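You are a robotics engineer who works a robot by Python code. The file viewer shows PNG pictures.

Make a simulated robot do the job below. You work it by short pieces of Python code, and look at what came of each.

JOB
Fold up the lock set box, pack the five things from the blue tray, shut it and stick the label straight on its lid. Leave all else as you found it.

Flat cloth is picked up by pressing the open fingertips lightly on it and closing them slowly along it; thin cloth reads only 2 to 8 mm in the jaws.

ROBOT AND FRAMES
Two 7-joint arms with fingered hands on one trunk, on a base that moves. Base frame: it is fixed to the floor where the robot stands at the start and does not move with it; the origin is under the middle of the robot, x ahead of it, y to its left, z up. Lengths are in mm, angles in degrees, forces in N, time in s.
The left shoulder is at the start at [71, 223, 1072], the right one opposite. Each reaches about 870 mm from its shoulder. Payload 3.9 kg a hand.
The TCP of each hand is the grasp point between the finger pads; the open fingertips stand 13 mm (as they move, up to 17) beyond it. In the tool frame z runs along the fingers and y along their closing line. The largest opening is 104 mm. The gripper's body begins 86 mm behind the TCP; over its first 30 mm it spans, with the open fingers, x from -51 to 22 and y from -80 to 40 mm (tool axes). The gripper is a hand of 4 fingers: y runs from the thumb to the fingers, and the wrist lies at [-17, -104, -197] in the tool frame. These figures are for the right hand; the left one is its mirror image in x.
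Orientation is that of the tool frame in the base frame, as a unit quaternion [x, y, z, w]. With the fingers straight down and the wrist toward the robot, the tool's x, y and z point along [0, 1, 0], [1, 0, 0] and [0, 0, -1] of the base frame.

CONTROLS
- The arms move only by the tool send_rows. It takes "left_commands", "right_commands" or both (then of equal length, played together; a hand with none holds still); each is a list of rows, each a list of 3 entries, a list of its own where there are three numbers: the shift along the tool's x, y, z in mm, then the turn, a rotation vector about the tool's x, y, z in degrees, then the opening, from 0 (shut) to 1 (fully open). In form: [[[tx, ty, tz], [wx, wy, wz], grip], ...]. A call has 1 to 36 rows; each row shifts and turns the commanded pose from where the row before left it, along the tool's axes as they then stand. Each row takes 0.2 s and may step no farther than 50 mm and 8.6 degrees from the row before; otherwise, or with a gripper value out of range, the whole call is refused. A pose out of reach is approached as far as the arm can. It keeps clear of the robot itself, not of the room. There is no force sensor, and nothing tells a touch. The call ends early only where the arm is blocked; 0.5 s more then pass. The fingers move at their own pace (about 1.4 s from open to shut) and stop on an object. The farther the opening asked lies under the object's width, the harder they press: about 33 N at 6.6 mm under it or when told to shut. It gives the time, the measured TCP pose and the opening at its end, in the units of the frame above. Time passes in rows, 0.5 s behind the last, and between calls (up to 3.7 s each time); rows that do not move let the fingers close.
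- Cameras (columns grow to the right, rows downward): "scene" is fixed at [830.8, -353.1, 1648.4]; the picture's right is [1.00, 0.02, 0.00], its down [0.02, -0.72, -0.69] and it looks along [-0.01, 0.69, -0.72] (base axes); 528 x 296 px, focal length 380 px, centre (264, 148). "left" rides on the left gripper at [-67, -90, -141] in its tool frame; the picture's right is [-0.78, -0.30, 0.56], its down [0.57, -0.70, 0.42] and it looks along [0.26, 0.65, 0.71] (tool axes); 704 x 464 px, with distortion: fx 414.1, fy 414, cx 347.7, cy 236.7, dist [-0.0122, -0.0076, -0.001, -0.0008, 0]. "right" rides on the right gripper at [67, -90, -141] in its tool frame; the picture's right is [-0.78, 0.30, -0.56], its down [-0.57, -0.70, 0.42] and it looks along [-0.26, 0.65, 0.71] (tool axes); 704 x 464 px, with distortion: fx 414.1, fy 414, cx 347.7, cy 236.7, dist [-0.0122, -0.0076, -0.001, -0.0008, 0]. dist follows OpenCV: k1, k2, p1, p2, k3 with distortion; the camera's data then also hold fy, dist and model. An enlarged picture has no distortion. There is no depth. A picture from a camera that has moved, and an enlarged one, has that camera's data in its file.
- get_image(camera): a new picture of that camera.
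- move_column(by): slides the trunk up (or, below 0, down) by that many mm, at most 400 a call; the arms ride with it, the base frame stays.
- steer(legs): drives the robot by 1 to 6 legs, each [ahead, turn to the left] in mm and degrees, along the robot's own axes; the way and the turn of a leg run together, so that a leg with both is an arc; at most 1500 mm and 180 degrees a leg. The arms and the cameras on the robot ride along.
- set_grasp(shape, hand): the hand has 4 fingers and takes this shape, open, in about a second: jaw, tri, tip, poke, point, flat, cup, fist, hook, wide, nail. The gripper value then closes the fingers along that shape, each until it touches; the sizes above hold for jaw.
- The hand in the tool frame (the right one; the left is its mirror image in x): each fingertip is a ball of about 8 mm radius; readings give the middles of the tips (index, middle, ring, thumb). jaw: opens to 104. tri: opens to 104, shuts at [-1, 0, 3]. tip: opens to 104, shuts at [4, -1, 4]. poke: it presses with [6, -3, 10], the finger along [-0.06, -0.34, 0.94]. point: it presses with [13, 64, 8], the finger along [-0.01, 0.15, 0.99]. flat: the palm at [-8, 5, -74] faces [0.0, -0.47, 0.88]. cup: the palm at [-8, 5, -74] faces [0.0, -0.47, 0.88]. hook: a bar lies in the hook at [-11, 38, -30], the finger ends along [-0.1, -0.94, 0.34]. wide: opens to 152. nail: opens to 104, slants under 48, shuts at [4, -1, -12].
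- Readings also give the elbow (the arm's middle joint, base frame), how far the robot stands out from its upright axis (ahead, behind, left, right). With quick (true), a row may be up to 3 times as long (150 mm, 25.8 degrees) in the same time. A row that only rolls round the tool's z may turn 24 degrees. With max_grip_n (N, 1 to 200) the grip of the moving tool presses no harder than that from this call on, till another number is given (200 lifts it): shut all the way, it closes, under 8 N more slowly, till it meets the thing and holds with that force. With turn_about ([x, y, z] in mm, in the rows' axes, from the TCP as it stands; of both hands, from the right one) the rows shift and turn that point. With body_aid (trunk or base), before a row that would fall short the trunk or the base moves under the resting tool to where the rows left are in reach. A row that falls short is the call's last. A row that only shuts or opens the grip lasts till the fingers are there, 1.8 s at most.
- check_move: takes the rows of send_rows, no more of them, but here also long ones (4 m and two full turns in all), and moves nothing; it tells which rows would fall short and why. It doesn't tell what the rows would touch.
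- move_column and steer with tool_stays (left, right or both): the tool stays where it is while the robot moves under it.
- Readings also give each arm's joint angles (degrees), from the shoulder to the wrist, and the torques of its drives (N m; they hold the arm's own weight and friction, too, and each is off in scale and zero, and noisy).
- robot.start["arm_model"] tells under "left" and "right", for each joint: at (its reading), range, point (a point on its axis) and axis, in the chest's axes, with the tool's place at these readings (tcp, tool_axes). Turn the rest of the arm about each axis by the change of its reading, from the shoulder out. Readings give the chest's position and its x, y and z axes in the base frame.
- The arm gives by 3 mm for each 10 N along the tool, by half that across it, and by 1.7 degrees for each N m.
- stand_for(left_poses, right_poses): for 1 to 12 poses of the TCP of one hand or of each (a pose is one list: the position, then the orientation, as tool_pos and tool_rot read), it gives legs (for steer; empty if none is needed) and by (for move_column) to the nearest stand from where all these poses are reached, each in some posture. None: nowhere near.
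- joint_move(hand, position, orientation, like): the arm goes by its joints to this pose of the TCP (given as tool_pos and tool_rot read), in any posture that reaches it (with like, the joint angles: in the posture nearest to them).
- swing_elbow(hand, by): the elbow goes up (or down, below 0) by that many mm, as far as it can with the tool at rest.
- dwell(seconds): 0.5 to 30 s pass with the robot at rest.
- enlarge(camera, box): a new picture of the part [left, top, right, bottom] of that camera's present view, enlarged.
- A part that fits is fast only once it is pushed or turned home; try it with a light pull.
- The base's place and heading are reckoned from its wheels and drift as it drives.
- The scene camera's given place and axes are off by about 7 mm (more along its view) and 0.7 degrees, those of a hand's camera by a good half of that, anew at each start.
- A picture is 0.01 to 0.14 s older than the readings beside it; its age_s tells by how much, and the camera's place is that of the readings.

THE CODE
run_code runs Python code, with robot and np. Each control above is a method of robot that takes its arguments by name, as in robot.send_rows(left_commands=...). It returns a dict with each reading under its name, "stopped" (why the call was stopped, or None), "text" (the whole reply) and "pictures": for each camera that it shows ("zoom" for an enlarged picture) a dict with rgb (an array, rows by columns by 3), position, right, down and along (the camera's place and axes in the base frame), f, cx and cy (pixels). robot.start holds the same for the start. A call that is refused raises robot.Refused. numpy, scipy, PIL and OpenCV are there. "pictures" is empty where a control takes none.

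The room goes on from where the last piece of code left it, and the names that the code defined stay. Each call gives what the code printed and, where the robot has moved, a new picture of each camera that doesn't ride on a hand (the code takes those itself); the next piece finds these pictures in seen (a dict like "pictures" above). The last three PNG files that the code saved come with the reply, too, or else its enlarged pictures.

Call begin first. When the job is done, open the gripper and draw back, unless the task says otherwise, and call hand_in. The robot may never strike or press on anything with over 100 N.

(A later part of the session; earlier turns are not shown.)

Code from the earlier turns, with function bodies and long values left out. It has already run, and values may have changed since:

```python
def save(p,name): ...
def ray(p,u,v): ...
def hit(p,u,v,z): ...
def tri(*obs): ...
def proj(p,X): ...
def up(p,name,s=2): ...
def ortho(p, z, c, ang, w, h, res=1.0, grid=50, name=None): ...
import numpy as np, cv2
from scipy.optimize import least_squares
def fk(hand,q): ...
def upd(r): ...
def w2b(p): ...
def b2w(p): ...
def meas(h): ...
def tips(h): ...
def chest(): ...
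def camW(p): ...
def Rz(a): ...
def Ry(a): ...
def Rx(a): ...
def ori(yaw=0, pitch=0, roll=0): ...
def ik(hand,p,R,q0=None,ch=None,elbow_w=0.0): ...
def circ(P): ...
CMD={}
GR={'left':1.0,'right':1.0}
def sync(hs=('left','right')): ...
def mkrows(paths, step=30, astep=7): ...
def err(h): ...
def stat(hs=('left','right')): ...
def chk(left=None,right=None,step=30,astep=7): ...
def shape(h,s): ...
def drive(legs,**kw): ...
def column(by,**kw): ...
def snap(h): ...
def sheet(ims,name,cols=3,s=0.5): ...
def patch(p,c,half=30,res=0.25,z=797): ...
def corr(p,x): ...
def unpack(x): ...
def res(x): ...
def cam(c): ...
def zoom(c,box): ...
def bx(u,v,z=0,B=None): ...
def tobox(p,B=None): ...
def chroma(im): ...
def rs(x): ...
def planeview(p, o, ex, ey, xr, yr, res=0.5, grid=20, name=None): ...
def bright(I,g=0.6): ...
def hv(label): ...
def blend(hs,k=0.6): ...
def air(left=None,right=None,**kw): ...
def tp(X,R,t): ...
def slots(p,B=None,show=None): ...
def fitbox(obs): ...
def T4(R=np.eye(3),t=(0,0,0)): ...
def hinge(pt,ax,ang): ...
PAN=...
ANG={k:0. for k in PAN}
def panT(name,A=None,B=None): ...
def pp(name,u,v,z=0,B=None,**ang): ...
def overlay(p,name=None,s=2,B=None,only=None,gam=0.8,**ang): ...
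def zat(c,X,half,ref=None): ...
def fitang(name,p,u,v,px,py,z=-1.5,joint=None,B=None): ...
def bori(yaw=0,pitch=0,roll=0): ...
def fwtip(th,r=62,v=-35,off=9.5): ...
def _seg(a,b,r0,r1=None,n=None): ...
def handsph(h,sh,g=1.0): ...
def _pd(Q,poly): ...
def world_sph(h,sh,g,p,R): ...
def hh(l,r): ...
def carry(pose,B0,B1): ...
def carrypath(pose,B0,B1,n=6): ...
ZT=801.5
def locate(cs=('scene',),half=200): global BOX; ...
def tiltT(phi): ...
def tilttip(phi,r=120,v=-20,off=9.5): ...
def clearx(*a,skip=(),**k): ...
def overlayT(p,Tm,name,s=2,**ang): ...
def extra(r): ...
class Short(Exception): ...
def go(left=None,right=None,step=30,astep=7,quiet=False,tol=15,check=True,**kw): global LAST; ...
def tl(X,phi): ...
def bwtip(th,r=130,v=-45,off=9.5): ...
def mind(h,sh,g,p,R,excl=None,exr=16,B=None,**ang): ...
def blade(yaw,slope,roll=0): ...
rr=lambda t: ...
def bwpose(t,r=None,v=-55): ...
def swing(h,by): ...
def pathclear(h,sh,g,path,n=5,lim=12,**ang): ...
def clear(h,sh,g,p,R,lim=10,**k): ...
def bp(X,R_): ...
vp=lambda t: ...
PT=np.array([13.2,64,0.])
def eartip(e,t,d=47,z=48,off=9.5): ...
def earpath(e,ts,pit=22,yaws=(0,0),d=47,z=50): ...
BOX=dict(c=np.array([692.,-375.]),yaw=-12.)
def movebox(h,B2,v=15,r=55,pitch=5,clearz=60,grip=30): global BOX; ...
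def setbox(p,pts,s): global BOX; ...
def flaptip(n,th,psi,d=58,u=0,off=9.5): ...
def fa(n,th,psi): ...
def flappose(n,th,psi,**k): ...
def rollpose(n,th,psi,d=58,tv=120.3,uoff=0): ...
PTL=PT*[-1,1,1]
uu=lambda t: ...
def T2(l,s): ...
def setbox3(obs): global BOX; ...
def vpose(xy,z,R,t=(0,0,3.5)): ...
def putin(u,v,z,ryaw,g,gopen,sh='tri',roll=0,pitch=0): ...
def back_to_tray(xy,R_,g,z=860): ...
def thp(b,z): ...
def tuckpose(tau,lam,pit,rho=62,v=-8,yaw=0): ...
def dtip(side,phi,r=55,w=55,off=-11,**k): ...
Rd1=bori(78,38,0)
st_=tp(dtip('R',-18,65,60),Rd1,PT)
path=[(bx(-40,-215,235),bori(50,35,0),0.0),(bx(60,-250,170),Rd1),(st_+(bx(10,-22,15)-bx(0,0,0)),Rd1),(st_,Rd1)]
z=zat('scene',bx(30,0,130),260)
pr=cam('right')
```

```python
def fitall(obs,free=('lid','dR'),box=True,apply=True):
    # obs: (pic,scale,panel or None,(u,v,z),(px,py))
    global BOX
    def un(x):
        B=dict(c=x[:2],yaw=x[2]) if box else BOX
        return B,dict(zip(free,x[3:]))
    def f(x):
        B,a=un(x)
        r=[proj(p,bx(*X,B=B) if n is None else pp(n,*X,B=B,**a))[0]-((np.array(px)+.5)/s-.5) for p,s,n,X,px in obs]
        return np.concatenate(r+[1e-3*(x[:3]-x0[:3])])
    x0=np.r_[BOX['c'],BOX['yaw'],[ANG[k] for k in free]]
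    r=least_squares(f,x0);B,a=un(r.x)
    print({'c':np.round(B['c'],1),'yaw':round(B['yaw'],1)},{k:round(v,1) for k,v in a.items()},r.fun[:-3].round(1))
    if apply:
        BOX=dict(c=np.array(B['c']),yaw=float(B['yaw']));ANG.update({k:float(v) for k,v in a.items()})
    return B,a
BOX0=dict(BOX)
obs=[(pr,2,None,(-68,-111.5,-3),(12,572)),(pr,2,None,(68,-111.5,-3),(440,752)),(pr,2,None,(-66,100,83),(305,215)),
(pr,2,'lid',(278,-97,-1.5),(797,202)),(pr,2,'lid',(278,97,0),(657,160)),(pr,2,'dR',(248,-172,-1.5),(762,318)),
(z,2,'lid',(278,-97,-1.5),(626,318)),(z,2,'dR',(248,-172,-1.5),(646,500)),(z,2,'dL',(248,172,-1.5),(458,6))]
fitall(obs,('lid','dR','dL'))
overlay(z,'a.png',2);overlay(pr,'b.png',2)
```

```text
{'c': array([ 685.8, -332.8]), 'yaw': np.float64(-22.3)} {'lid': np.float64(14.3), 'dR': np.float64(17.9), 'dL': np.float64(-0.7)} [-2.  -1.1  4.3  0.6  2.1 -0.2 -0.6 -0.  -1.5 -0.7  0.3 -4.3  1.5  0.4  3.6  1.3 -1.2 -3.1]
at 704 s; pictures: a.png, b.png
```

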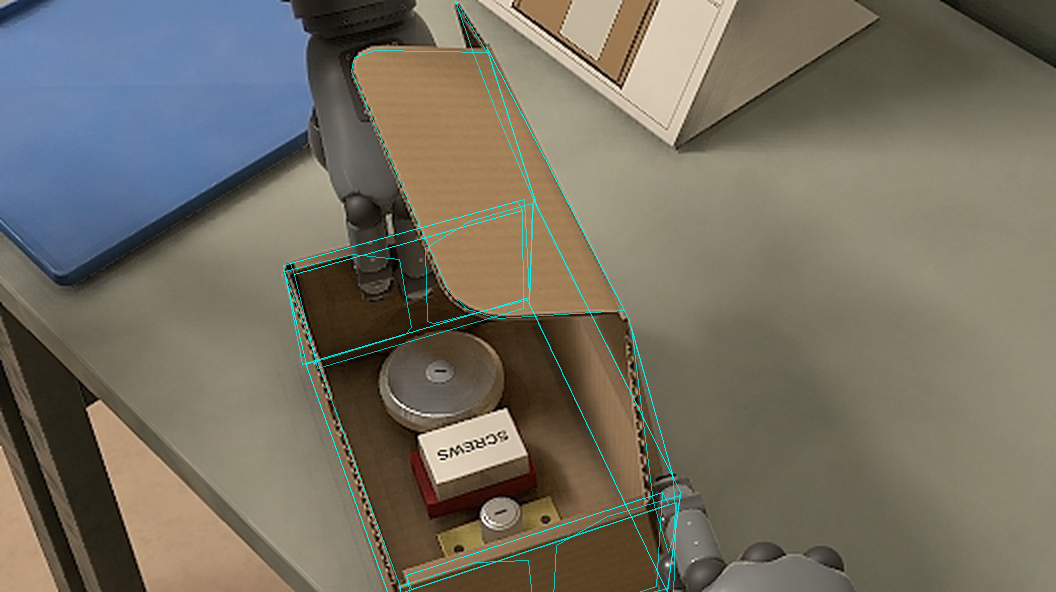

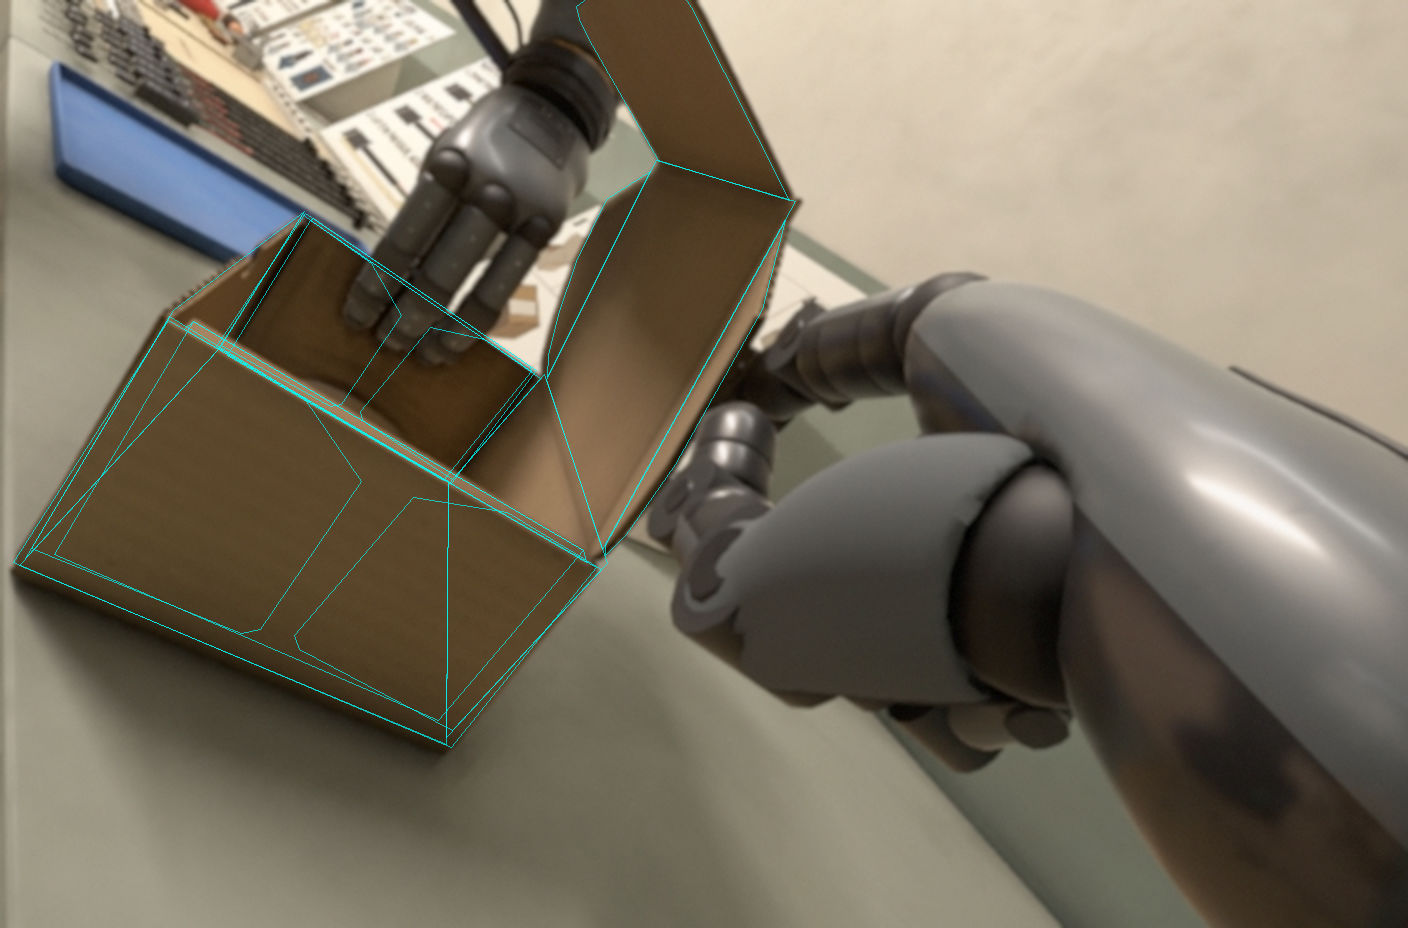

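```python
print(tobox(tips('right')[0]).round(1),tobox(dtip('R',18,62,57)).round(1))
seq=[(30,14),(42,13),(54,11),(66,9)]
go(right=[(tp(dtip('R',ph,62,57,lid=l),Rd1,PT),Rd1) for ph,l in seq],step=8)
z=zat('scene',bx(30,0,130),260); pr=cam('right')
overlay(z,'a.png',2,dR=66,lid=9);overlay(pr,'b.png',1.5,dR=66,lid=9)
```

```text
[  48.3 -150.9  147.8] [  52.3 -154.1  141.8]
R [ 635.3 -507.9  905.2] err [-2.1  0.5 -0.2] [ 0.1  0.  -0.2] gap 96.0 q [ 23  50 -39  67 -36  60  73] elb [ 209 -628 1081]
at 706 s; pictures: scene, a.png, b.png
```

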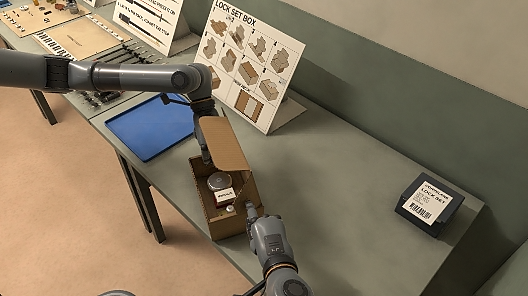

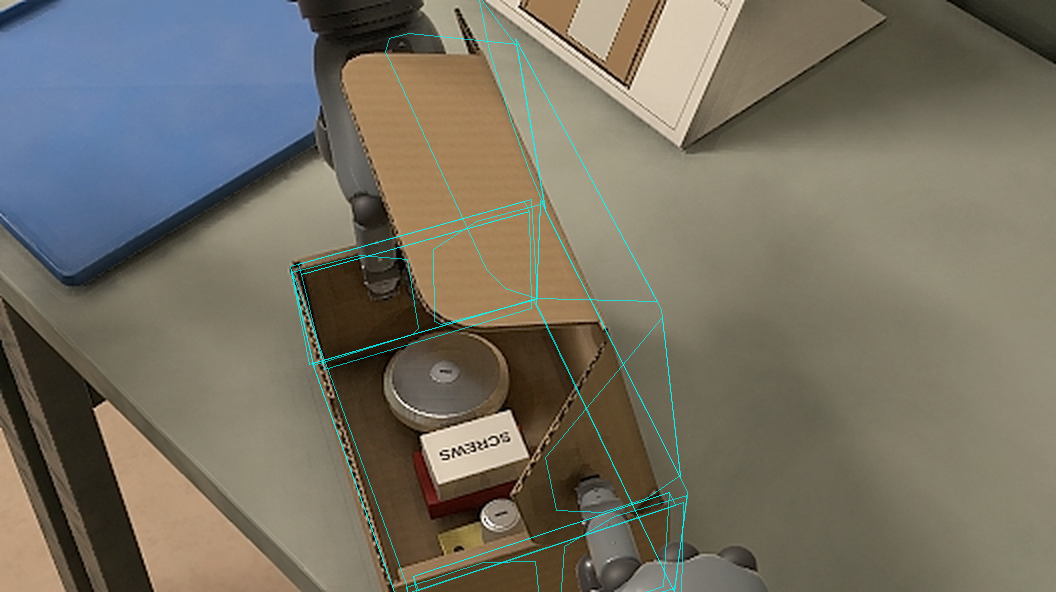

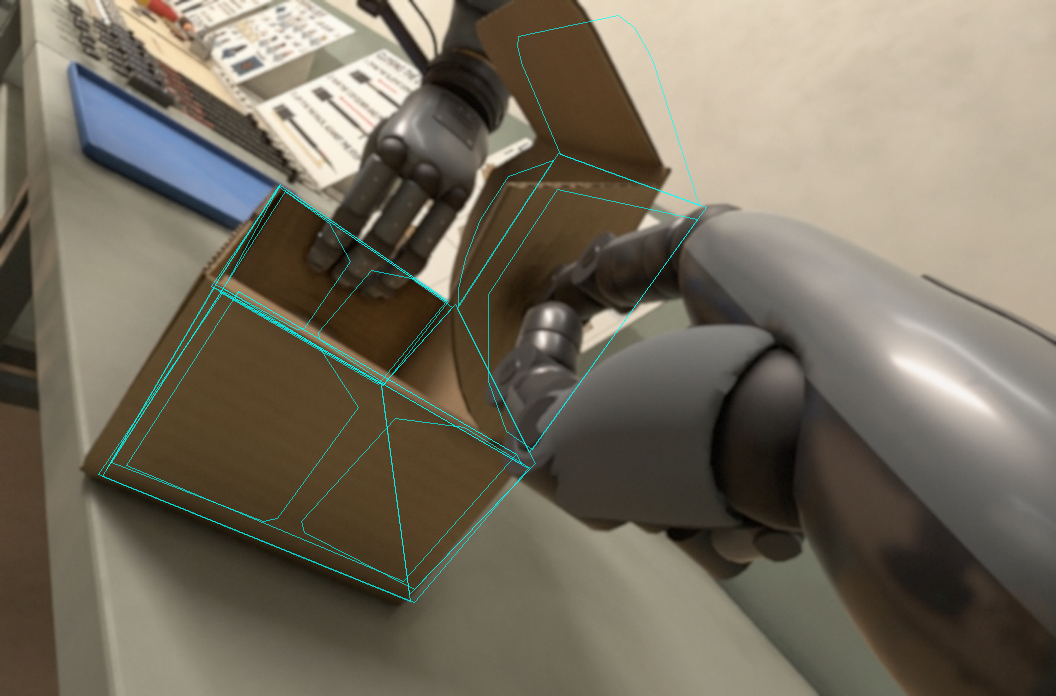

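```python
obs=[(pr,1.5,None,(-68,-111.5,-3),(82,468)),(pr,1.5,None,(68,-111.5,-3),(395,597)),(pr,1.5,None,(-66,100,83),(277,186)),
(pr,1.5,'lid',(278,-97,-1.5),(668,170)),(pr,1.5,'dR',(248,-172,-1.5),(508,186)),
(z,2,'lid',(278,-97,-1.5),(605,326)),(z,2,'dR',(248,-172,-1.5),(514,494)),(z,2,'dL',(248,172,-1.5),(458,10)),(z,2,None,(-66,110,83),(291,265))]
fitall(obs,('lid','dR'))
def onflap(side,X,**k):
    n='d'+side;sg=1 if side=='L' else -1
    o=pp(n,150,sg*97,0,**k);er=pp(n,151,sg*97,0,**k)-o;ew=pp(n,150,sg*98,0,**k)-o;en=pp(n,150,sg*97,1,**k)-o
    d=np.array(X)-o;return np.array([d@er,d@ew,d@en]).round(1)
print(onflap('R',tips('right')[0]), onflap('R',CMD['right'][0]+CMD['right'][1]@PT))
overlay(z,'a.png',2);overlay(pr,'b.png',1.5)
```

```text
{'c': array([ 681.8, -329.5]), 'yaw': np.float64(-23.5)} {'lid': np.float64(16.5), 'dR': np.float64(59.6)} [-4.  -1.3  2.4  3.2  2.6 -1.7 -2.6  3.3 -1.   1.2  2.4  0.7  1.2 -1.  -2.1 -3.5 -1.6 -2.7]
[ 63.5  47.5 -14. ] [ 66.1  44.3 -13.6]
at 706 s; pictures: a.png, b.png
```

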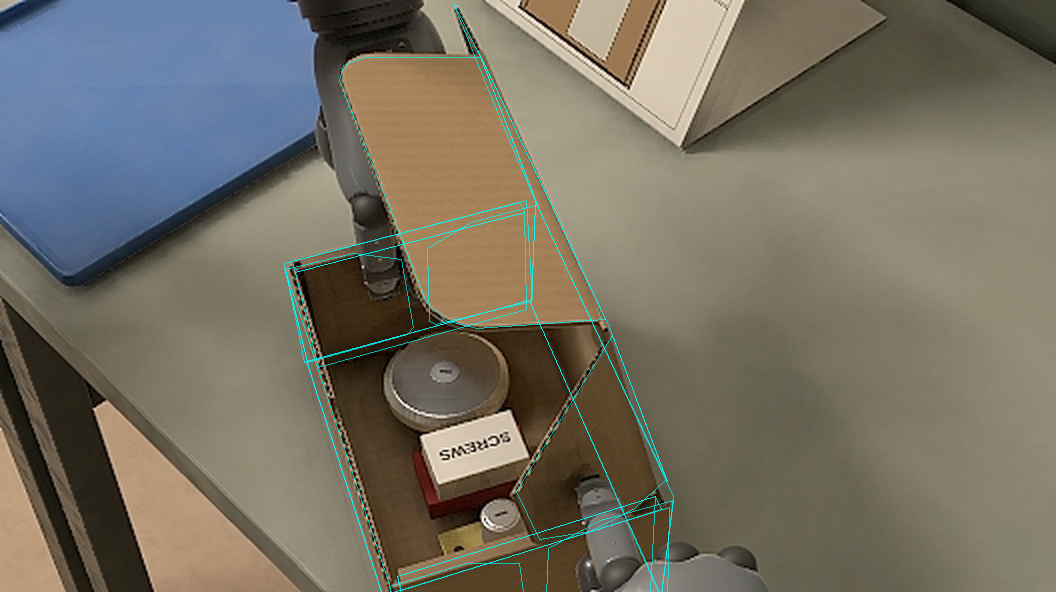

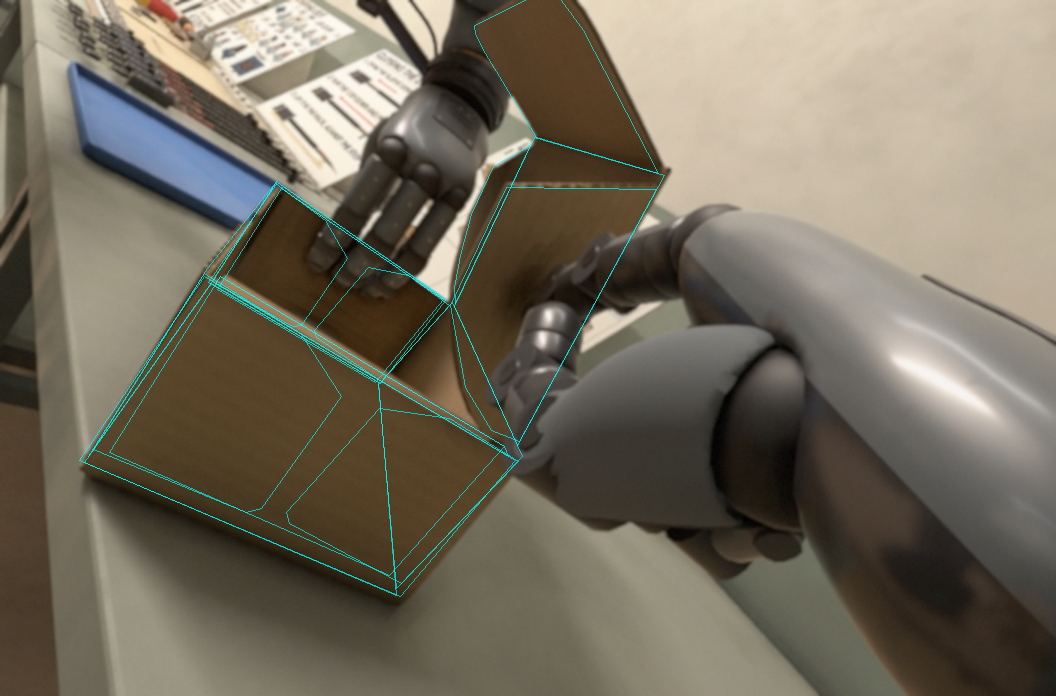

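```python
seq=[(70,13),(80,10),(90,7)]
go(right=[(tp(dtip('R',ph,65,45,off=-13,lid=l),Rd1,PT),Rd1) for ph,l in seq],step=6)
z=zat('scene',bx(30,0,130),260); pr=cam('right')
overlay(z,'a.png',2,dR=90,lid=7);overlay(pr,'b.png',1.5,dR=90,lid=7)
```

```text
R [ 641.1 -486.7  910.6] err [-2.3  1.1  0.3] [ 0.1  0.  -0.2] gap 96.0 q [ 23  49 -40  70 -36  57  74] elb [ 213 -627 1080]
at 708 s; pictures: scene, a.png, b.png
```

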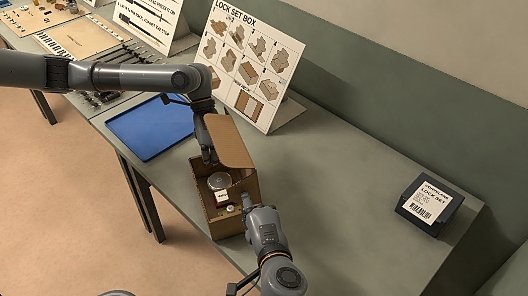

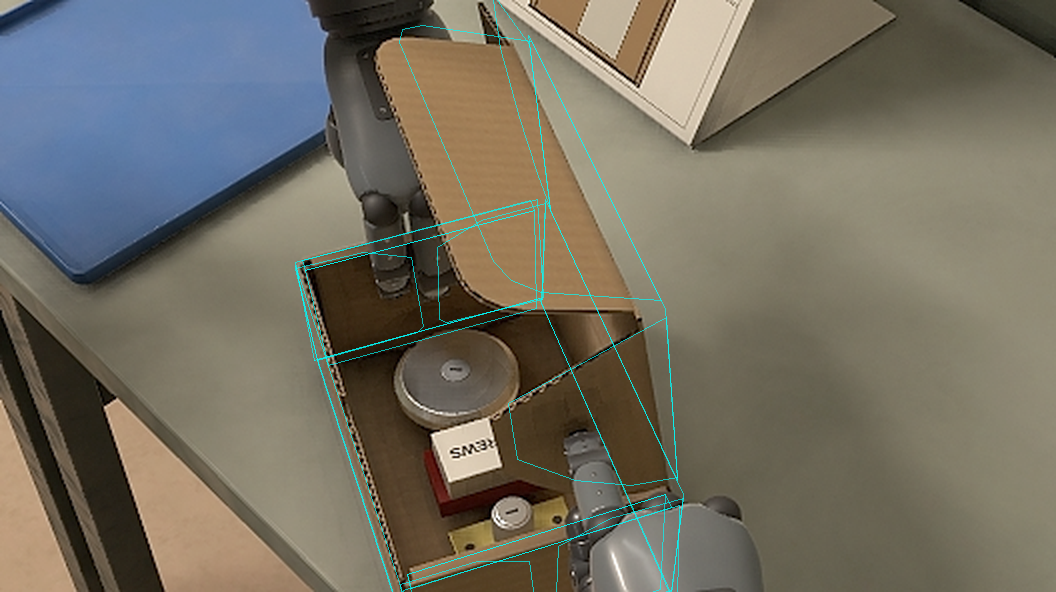

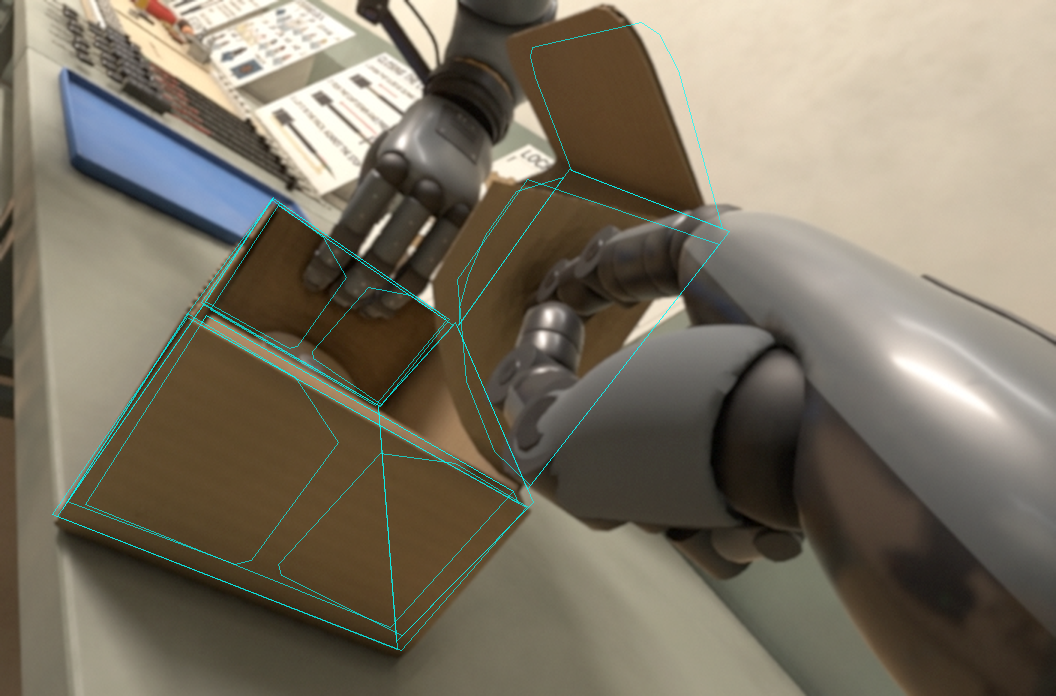

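```python
obs=[(pr,1.5,None,(-68,-111.5,-3),(56,522)),(pr,1.5,None,(68,-111.5,-3),(398,650)),(pr,1.5,None,(-66,100,83),(277,202)),
(pr,1.5,'dR',(248,-172,-1.5),(492,182)),
(z,2,'lid',(278,-97,-1.5),(638,314)),(z,2,'dR',(248,-172,-1.5),(492,417)),(z,2,'dL',(248,172,-1.5),(480,4)),(z,2,None,(-66,110,83),(303,262))]
fitall(obs,('lid','dR'))
seq=[(78,8),(65,6),(52,4),(42,4)]
go(right=[(tp(dtip('R',ph,65,47,off=-14,lid=l),Rd1,PT),Rd1) for ph,l in seq],step=8,quiet=True)
air(right=[(CMD['right'][0]+bx(0,-50,10)-bx(0,0,0),None)])
z=zat('scene',bx(30,0,130),260); pr=cam('right')
overlay(z,'a.png',2,dR=56,lid=3);overlay(pr,'b.png',1.5,dR=56,lid=3)
```

```text
{'c': array([ 683.1, -328.8]), 'yaw': np.float64(-23.4)} {'lid': np.float64(12.7), 'dR': np.float64(91.0)} [-1.9 -1.1  2.3  3.   1.1 -0.8  0.2  1.2  0.8  0.8 -0.7 -0.2 -1.9 -4.2 -1.9 -2.9]
R [ 633.9 -570.3  921.4] err [-2.4  2.3 -1.4] [ 0.  -0.1 -0.1] gap 96.0 q [ 27  52 -39  58 -33  69  71] elb [ 223 -635 1096]
at 711 s; pictures: scene, a.png, b.png
```

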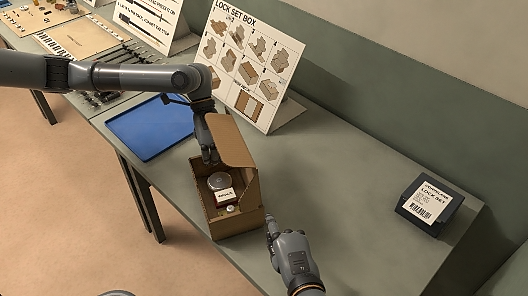

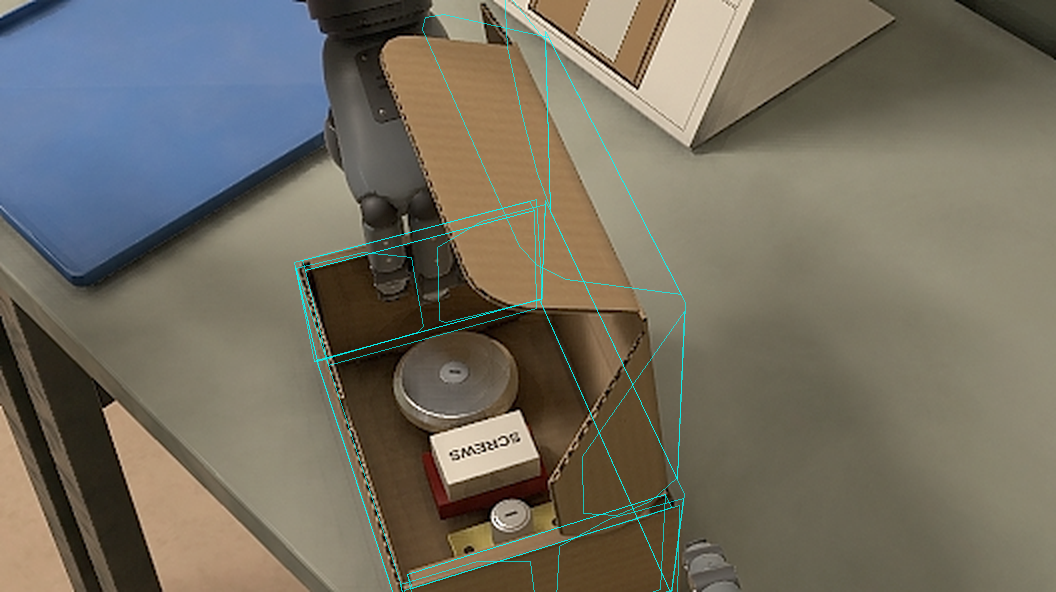

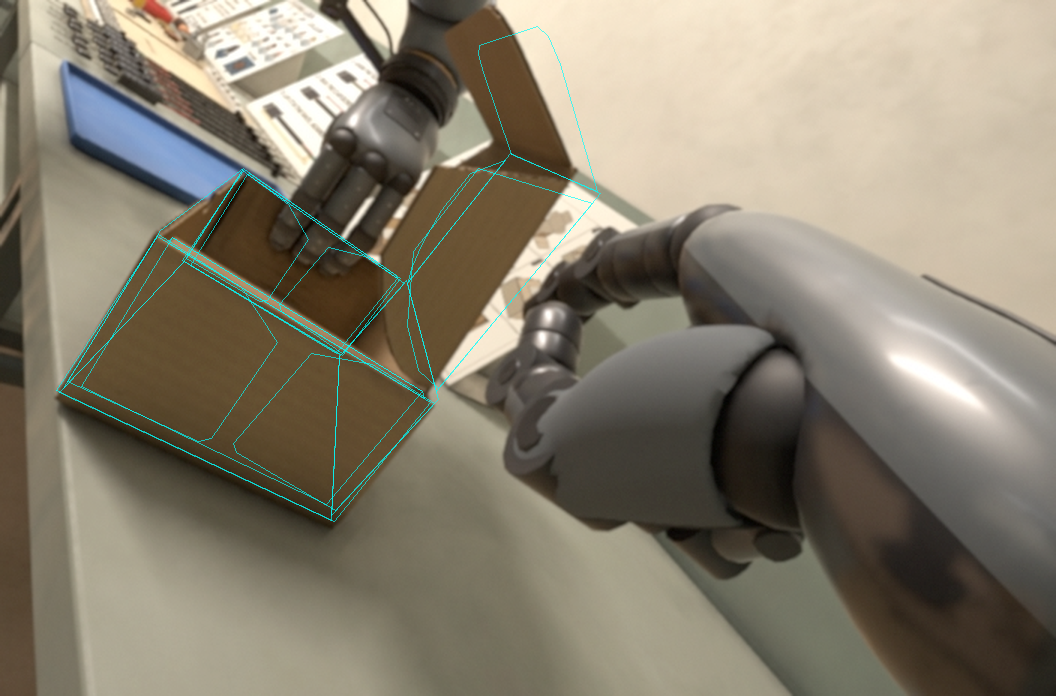

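```python
obs=[(pr,1.5,None,(-68,-111.5,-3),(58,394)),(pr,1.5,None,(68,-111.5,-3),(331,523)),(pr,1.5,None,(-66,100,83),(245,172)),
(pr,1.5,'dR',(248,-172,-1.5),(433,168)),(pr,1.5,'lid',(278,-97,-1.5),(574,170)),(pr,1.5,'lid',(150,-97,-1.5),(430,388)),
(z,2,'lid',(278,-97,-1.5),(642,314)),(z,2,'dR',(248,-172,-1.5),(553,483)),(z,2,'dL',(248,172,-1.5),(484,4)),(z,2,None,(-66,110,83),(302,263)),(z,2,'lid',(278,97,-1.5),(512,43))]
fitall(obs,('lid','dR','bw'))
overlay(z,'a.png',2);overlay(pr,'b.png',1.5)
z2=zat('right',bx(68,-100,85),50);overlay(z2,'c.png',1.5)
```

```text
{'c': array([ 683.7, -329.3]), 'yaw': np.float64(-23.7)} {'lid': np.float64(9.9), 'dR': np.float64(54.5), 'bw': np.float64(87.2)} [-3.2  0.4  1.4  2.3  2.3 -0.3  1.9 -2.3 -1.8 -0.8  2.7  1.7  0.8  1.3 -0.1 -0.6 -2.  -3.8 -0.8 -2.7 -0.8 -0.6]
at 711 s; pictures: a.png, b.png, c.png
```

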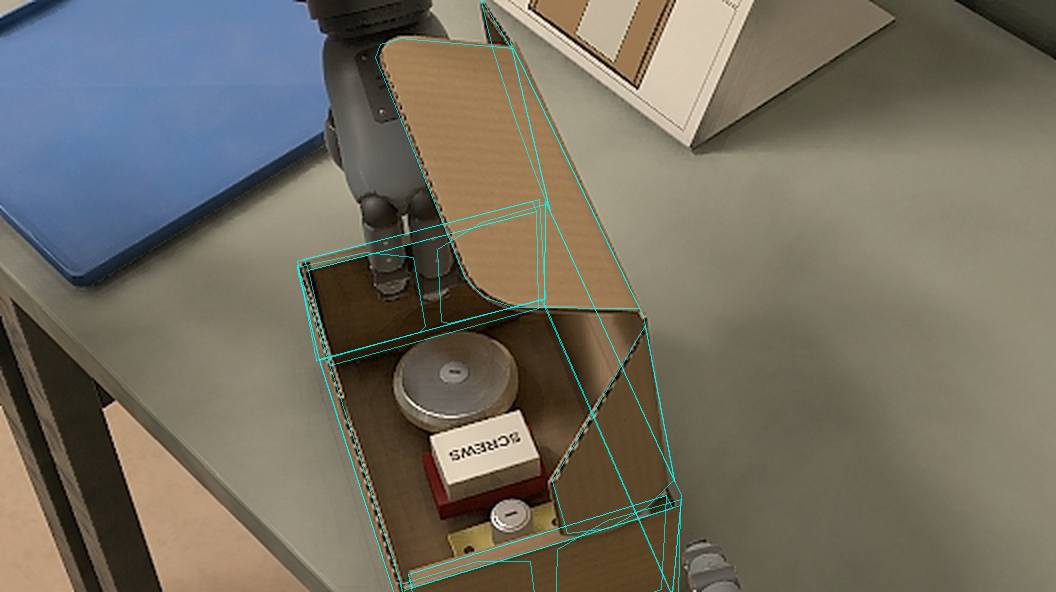

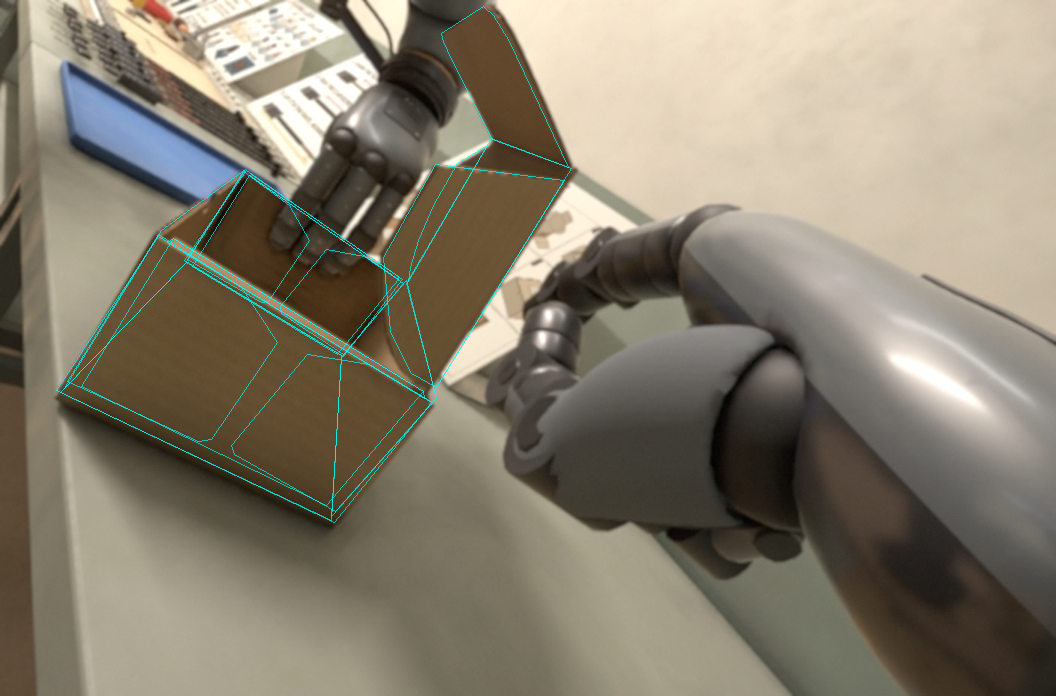

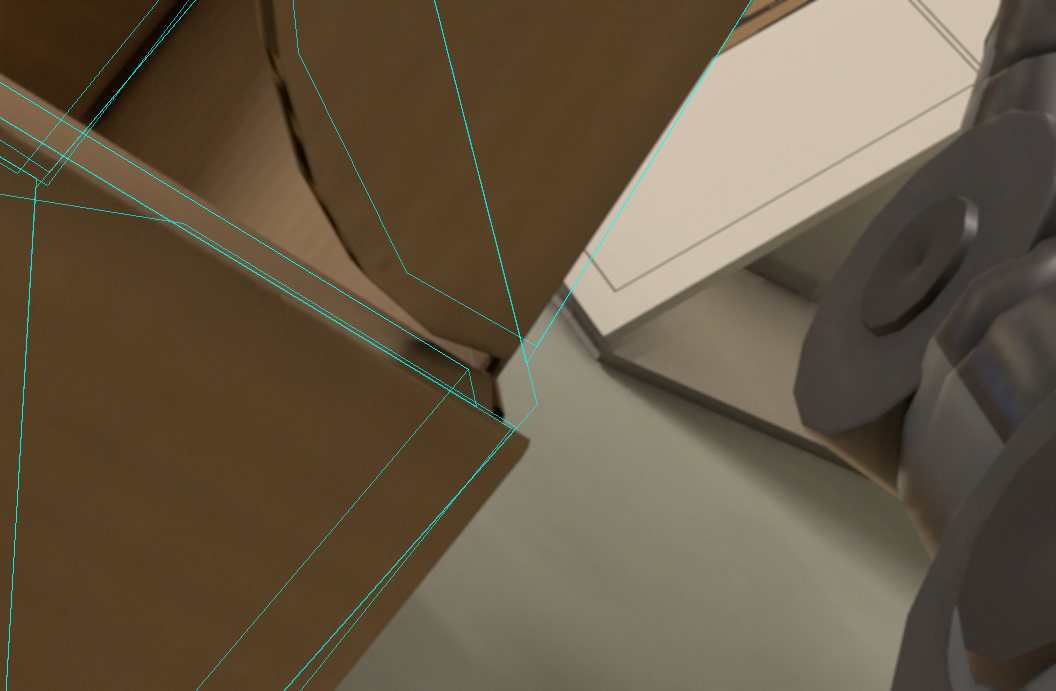

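```python
ANG.update(bw=89,lid=8)
PAN['dR']=(PAN['dR'][0],PAN['dR'][1],PAN['dR'][2],[(152,-97),(155,-112),(163,-132),(177,-151),(207,-172),(248,-172),(272,-97)])
PAN['dL']=(PAN['dL'][0],PAN['dL'][1],PAN['dL'][2],[(152,97),(155,112),(163,132),(177,151),(207,172),(248,172),(272,97)])
def sph(h,sh,g,p,R): return np.vstack(list(world_sph(h,sh,g,np.array(p,float),R).values()))
for pit in (15,25,35):
  for v in (-35,-10):
    Rg=bori(0,pit,0);pg=tp(pp('fw',-66.5-58,v,-1.5),Rg,[0,0,3])
    k=ik('right',pg,Rg)
    print(pit,v,clearx('right','jaw',0.3,pg,Rg,lim=25),k[0].round(),round(k[1],1),hh(('jaw',0.05,*CMD['left']),('jaw',0.3,pg,Rg)))
for yaw,pit in ((-78,38),(-85,38),(-90,30)):
    R_=bori(yaw,pit,0);print(yaw,pit)
    for phi,l in ((-18,8),(15,18),(50,18),(91,12)):
        p=tp(dtip('L',phi,60,60,lid=l),R_,PTL);S=sph('left','point',0,p,R_);i=np.argmax(S[:,0]+S[:,3]);k=ik('left',p,R_)
        print('  ',phi,clear('left','point',0.0,p,R_,lim=22,dL=max(phi,0),lid=l),k[0].round(),round(k[1],1),S[i].round())
```

```text
15 -35 ['ring-fw:13', 'index-fw:14', 'middle-fw:14', 'thumb-fw:14', 'ring-iR:25', 'ring-tR:25'] [  3.  14. -52. 107. -35. -72.  65.] 0.0 77
15 -10 ['ring-fw:13', 'index-fw:14', 'middle-fw:14', 'thumb-fw:14'] [  6.  12. -55. 104. -36. -74.  68.] 0.0 53
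25 -35 ['ring-fw:11', 'index-fw:13', 'middle-fw:13', 'thumb-fw:13'] [ -1.  15. -54. 104. -50. -65.  74.] 0.0 79
25 -10 ['ring-fw:11', 'index-fw:13', 'middle-fw:13', 'thumb-fw:13'] [  2.  13. -56. 101. -50. -67.  75.] 0.0 55
35 -35 ['ring-fw:9', 'index-fw:11', 'middle-fw:11', 'thumb-fw:11'] [ -3.  16. -54. 100. -66. -60.  86.] 0.0 81
35 -10 ['ring-fw:9', 'index-fw:11', 'middle-fw:11', 'thumb-fw:11'] [ -1.  14. -57.  96. -65. -62.  86.] 0.0 57
-78 38
   -18 thumb-dL:13 index-dL:15 [  57.   25.    6.   21.   90.  -93. -101.] 13.2 [ 906.   16. 1002.   52.]
   15 index-dL:0 thumb-dL:18 [ 42.  32.  -8.  43. 109. -89. -93.] 0.0 [868.  39. 995.  52.]
   50 index-dL:0 [ 31.  34.  -9.  60. 111. -85. -88.] 0.0 [833.  39. 985.  52.]
   91 index-dL:0 [ 25.  33.  -9.  72. 109. -80. -83.] 0.0 [805.  11. 987.  52.]
-85 38
   -18 thumb-dL:17 index-dL:18 [  58.   25.    4.   21.   90.  -96. -102.] 34.7 [ 935.    4. 1002.   52.]
   15 index-dL:0 thumb-dL:20 [  55.   26.    5.   21.   90. -100. -104.] 9.4 [897.  28. 995.  52.]
   50 index-dL:0 [ 41.  33. -13.  44. 112. -93. -96.] 0.0 [862.  27. 985.  52.]
   91 index-dL:0 [ 33.  33. -14.  61. 113. -87. -89.] 0.0 [833.  -1. 987.  52.]
-90 30
   -18 index-dL:18 thumb-dL:20 [  61.   26.   -5.   21.   90.  -97. -102.] 37.1 [ 950.  -15. 1037.   52.]
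   15 index-dL:0 thumb-dL:21 [  59.   27.   -4.   21.   90. -100. -104.] 10.3 [ 913.    8. 1030.   52.]
   50 index-dL:0 [ 46.  35. -22.  45. 112. -93. -95.] 0.0 [ 878.    8. 1020.   52.]
   91 index-dL:0 [ 39.  37. -22.  61. 112. -87. -88.] 0.0 [ 849.  -20. 1021.   52.]
at 711 s; pictures: none, as the robot has not moved
```

```python
for yaw,pit,roll in ((-70,25,0),(-65,20,0),(-60,15,0),(-70,30,10),(-70,30,-10),(-60,25,-15),(-60,25,15)):
    R_=bori(yaw,pit,roll);print(yaw,pit,roll)
    for phi,l in ((-16,8),(15,18),(50,18),(91,12)):
        p=tp(dtip('L',phi,68,60,lid=l),R_,PTL);S=sph('left','point',0,p,R_);i=np.argmax(S[:,0]+S[:,3]);k=ik('left',p,R_)
        print('  ',phi,clear('left','point',0.0,p,R_,lim=18,dL=max(phi,0),lid=l),k[0].round(),round(k[1],1),S[i].round())
ps=cam('scene');pr=cam('right')
print(hit(ps,267,133.5,ZT))
```

```text
-70 25 0
   -16 thumb-dL:7 index-dL:11 [ 40.  37. -15.  61. 101. -76. -75.] 0.0 [ 868.    9. 1066.   52.]
   15 index-dL:0 thumb-dL:14 [ 30.  42. -14.  75. 104. -74. -72.] 0.0 [ 831.   31. 1058.   52.]
   50 index-dL:0 [ 22.  42. -12.  85. 102. -72. -69.] 0.0 [ 795.   31. 1048.   52.]
   91 index-dL:0 [ 19.  42. -14.  93.  99. -67. -64.] 0.0 [ 767.    2. 1050.   52.]
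-65 20 0
   -16 thumb-dL:4 index-dL:11 [ 36.  41. -18.  73.  97. -70. -64.] 0.0 [ 848.    2. 1086.   52.]
   15 index-dL:0 thumb-dL:11 [ 26.  45. -15.  85.  98. -68. -61.] 0.0 [ 810.   24. 1078.   52.]
   50 index-dL:0 [ 19.  46. -14.  94.  96. -66. -59.] 0.0 [ 775.   24. 1068.   52.]
   91 index-dL:0 [ 17.  46. -17. 101.  93. -62. -53.] 0.0 [ 747.   -5. 1070.   52.]
-60 15 0
   -16 thumb-dL:0 index-dL:11 [ 34.  45. -22.  81.  92. -65. -53.] 0.0 [ 829.   -9. 1105.   52.]
   15 index-dL:0 thumb-dL:8 [ 25.  49. -19.  92.  92. -63. -50.] 0.0 [ 792.   13. 1097.   52.]
   50 index-dL:0 thumb-dL:17 [ 18.  51. -18. 101.  91. -61. -48.] 0.0 [ 757.   13. 1088.   52.]
   91 index-dL:0 [ 17.  51. -21. 107.  86. -57. -41.] 0.0 [ 729.  -16. 1089.   52.]
-70 30 10
   -16 index-dL:6 thumb-dL:7 [ 35.  36. -11.  65. 103. -72. -85.] 0.0 [ 853.   18. 1049.   52.]
   15 index-dL:0 thumb-dL:15 [ 25.  39.  -9.  78. 104. -71. -82.] 0.0 [ 816.   41. 1041.   52.]
   50 index-dL:0 [ 18.  40.  -9.  87. 103. -68. -80.] 0.0 [ 780.   40. 1031.   52.]
   91 index-dL:0 [ 14.  39. -10.  95. 100. -64. -76.] 0.0 [ 753.   12. 1033.   52.]
-70 30 -10
   -16 thumb-dL:9 index-dL:15 [ 45.  33. -12.  47. 104. -83. -75.] 0.0 [ 883.   16. 1038.   52.]
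   15 index-dL:0 thumb-dL:15 [ 33.  38. -12.  65. 107. -80. -70.] 0.0 [ 846.   39. 1031.   52.]
   50 index-dL:0 [ 24.  39. -11.  76. 107. -77. -67.] 0.0 [ 810.   38. 1021.   52.]
   91 index-dL:0 [ 20.  38. -12.  85. 104. -73. -62.] 0.0 [ 783.   10. 1023.   52.]
-60 25 -15
   -16 thumb-dL:4 index-dL:14 [ 35.  37. -13.  66. 101. -74. -56.] 0.0 [ 853.   16. 1054.   52.]
   15 index-dL:0 thumb-dL:12 [ 26.  41. -11.  79. 102. -72. -54.] 0.0 [ 816.   38. 1047.   52.]
   50 index-dL:0 [ 18.  42. -10.  88. 101. -70. -51.] 0.0 [ 781.   38. 1037.   52.]
   91 index-dL:0 [ 15.  41. -12.  96.  98. -66. -47.] 0.0 [ 753.    9. 1039.   52.]
-60 25 15
   -16 index-dL:-1 thumb-dL:0 [ 23.  38. -11.  87.  89. -59. -70.] 0.0 [ 856. -174.  984.   10.]
   15 index-dL:-4 thumb-dL:11 [ 14.  40.  -8.  97.  89. -58. -68.] 0.0 [ 819. -151.  976.   10.]
   50 index-dL:0 [  8.  42.  -8. 104.  88. -55. -67.] 0.0 [ 783. -152.  966.   10.]
   91 index-dL:0 [  6.  43. -13. 111.  83. -50. -60.] 0.0 [ 756. -180.  968.   10.]
[ 948.9 -219.8  801.5]
at 711 s; pictures: none, as the robot has not moved
```

```python
Rg=bori(0,22,0);pg=tp(pp('fw',-66.5-56,-12,-1.5),Rg,[0,0,3])
pre=pg+[0,0,50]
path=[(bx(-30,-230,170),bori(55,32,0),0.3),(bx(-85,-130,165),bori(20,25,0)),(pre+bx(-8,0,10)-bx(0,0,0),Rg),(pre,Rg),(pg,Rg)]
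print(tobox(CMD['right'][0]),clear('right','jaw',1.0,*CMD['right'],lim=30))
print(pathclear('right','jaw',0.3,path,lim=25)); print(chk(right=path))
pl0=CMD['left'][0];print(tobox(pl0))
d=lambda u,v,z: bx(u,v,z)-bx(0,0,0)
pathL=[(pl0+d(0,0,40),None),(pl0+d(-10,60,50),None),(pl0+d(-10,140,60),None)]
print(pathclear('left','jaw',0.3,pathL,lim=25))
print(clear('left','jaw',0.3,pl0+d(0,0,40),CMD['left'][1],lim=40))
```

```text
[  52.7 -241.1  117.1] 
['ok', 'ok', 'ok', 'thumb-fw:17', 'ring-fw:12 index-fw:13 middle-fw:13']
every row is in reach
right fingertips at the last pose, as now bent (base frame): [[699.0, 263.0, 886.0], [629.0, 208.0, 912.0], [632.0, 189.0, 916.0], [660.0, 253.0, 898.0]]
[-15.6 100.8  60.5]
['thumb-sL:5 thumb-efL:10 thumb-tL:10', 'index-iL:11 index-tL:11 middle-iL:11', 'ok']
palm-tuck:14 thumb-sL:14 thumb-tL:14 index-iL:20 index-tL:20 middle-iL:20 middle-tL:20 thumb-iL:20
at 711 s; pictures: scene
```

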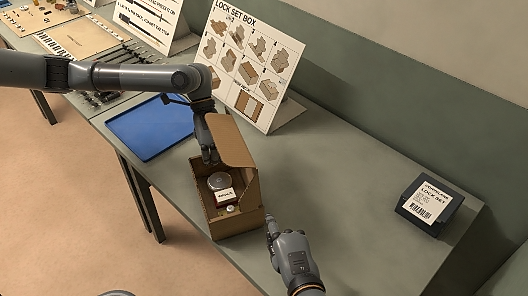

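```python
go(left=[(pl0+d(0,0,2.5),None)],quiet=True)
go(left=[(None,None,0.32)],quiet=True)
air(left=[(pl0+d(-6,3,40),None),(pl0+d(-16,60,50),None),(pl0+d(-16,140,65),None)])
shape('right','jaw')
air(right=[(bx(-30,-230,170),bori(55,32,0),0.3)])
pl_=cam('left');pr=cam('right');z=zat('scene',bx(20,0,110),270)
overlay(pl_,'a.png',2);overlay(pr,'b.png',2);overlay(z,'c.png',2)
```

```text
L [751.2 -95.8 933. ] err [-0.4  0.3  2.6] [ 0.2  0.  -0.2] gap 34.7 q [ 31  51 -22  91  92 -87 -66] elb [ 497  169 1109]
R [ 564.3 -527.8  974.9] err [ 0.6 -0.  -0. ] [-0.  -0.2 -0. ] gap 37.5 q [ -6  72 -22 108 -35  24  90] elb [  73 -663 1154]
at 717 s; pictures: scene, a.png, b.png, c.png
```

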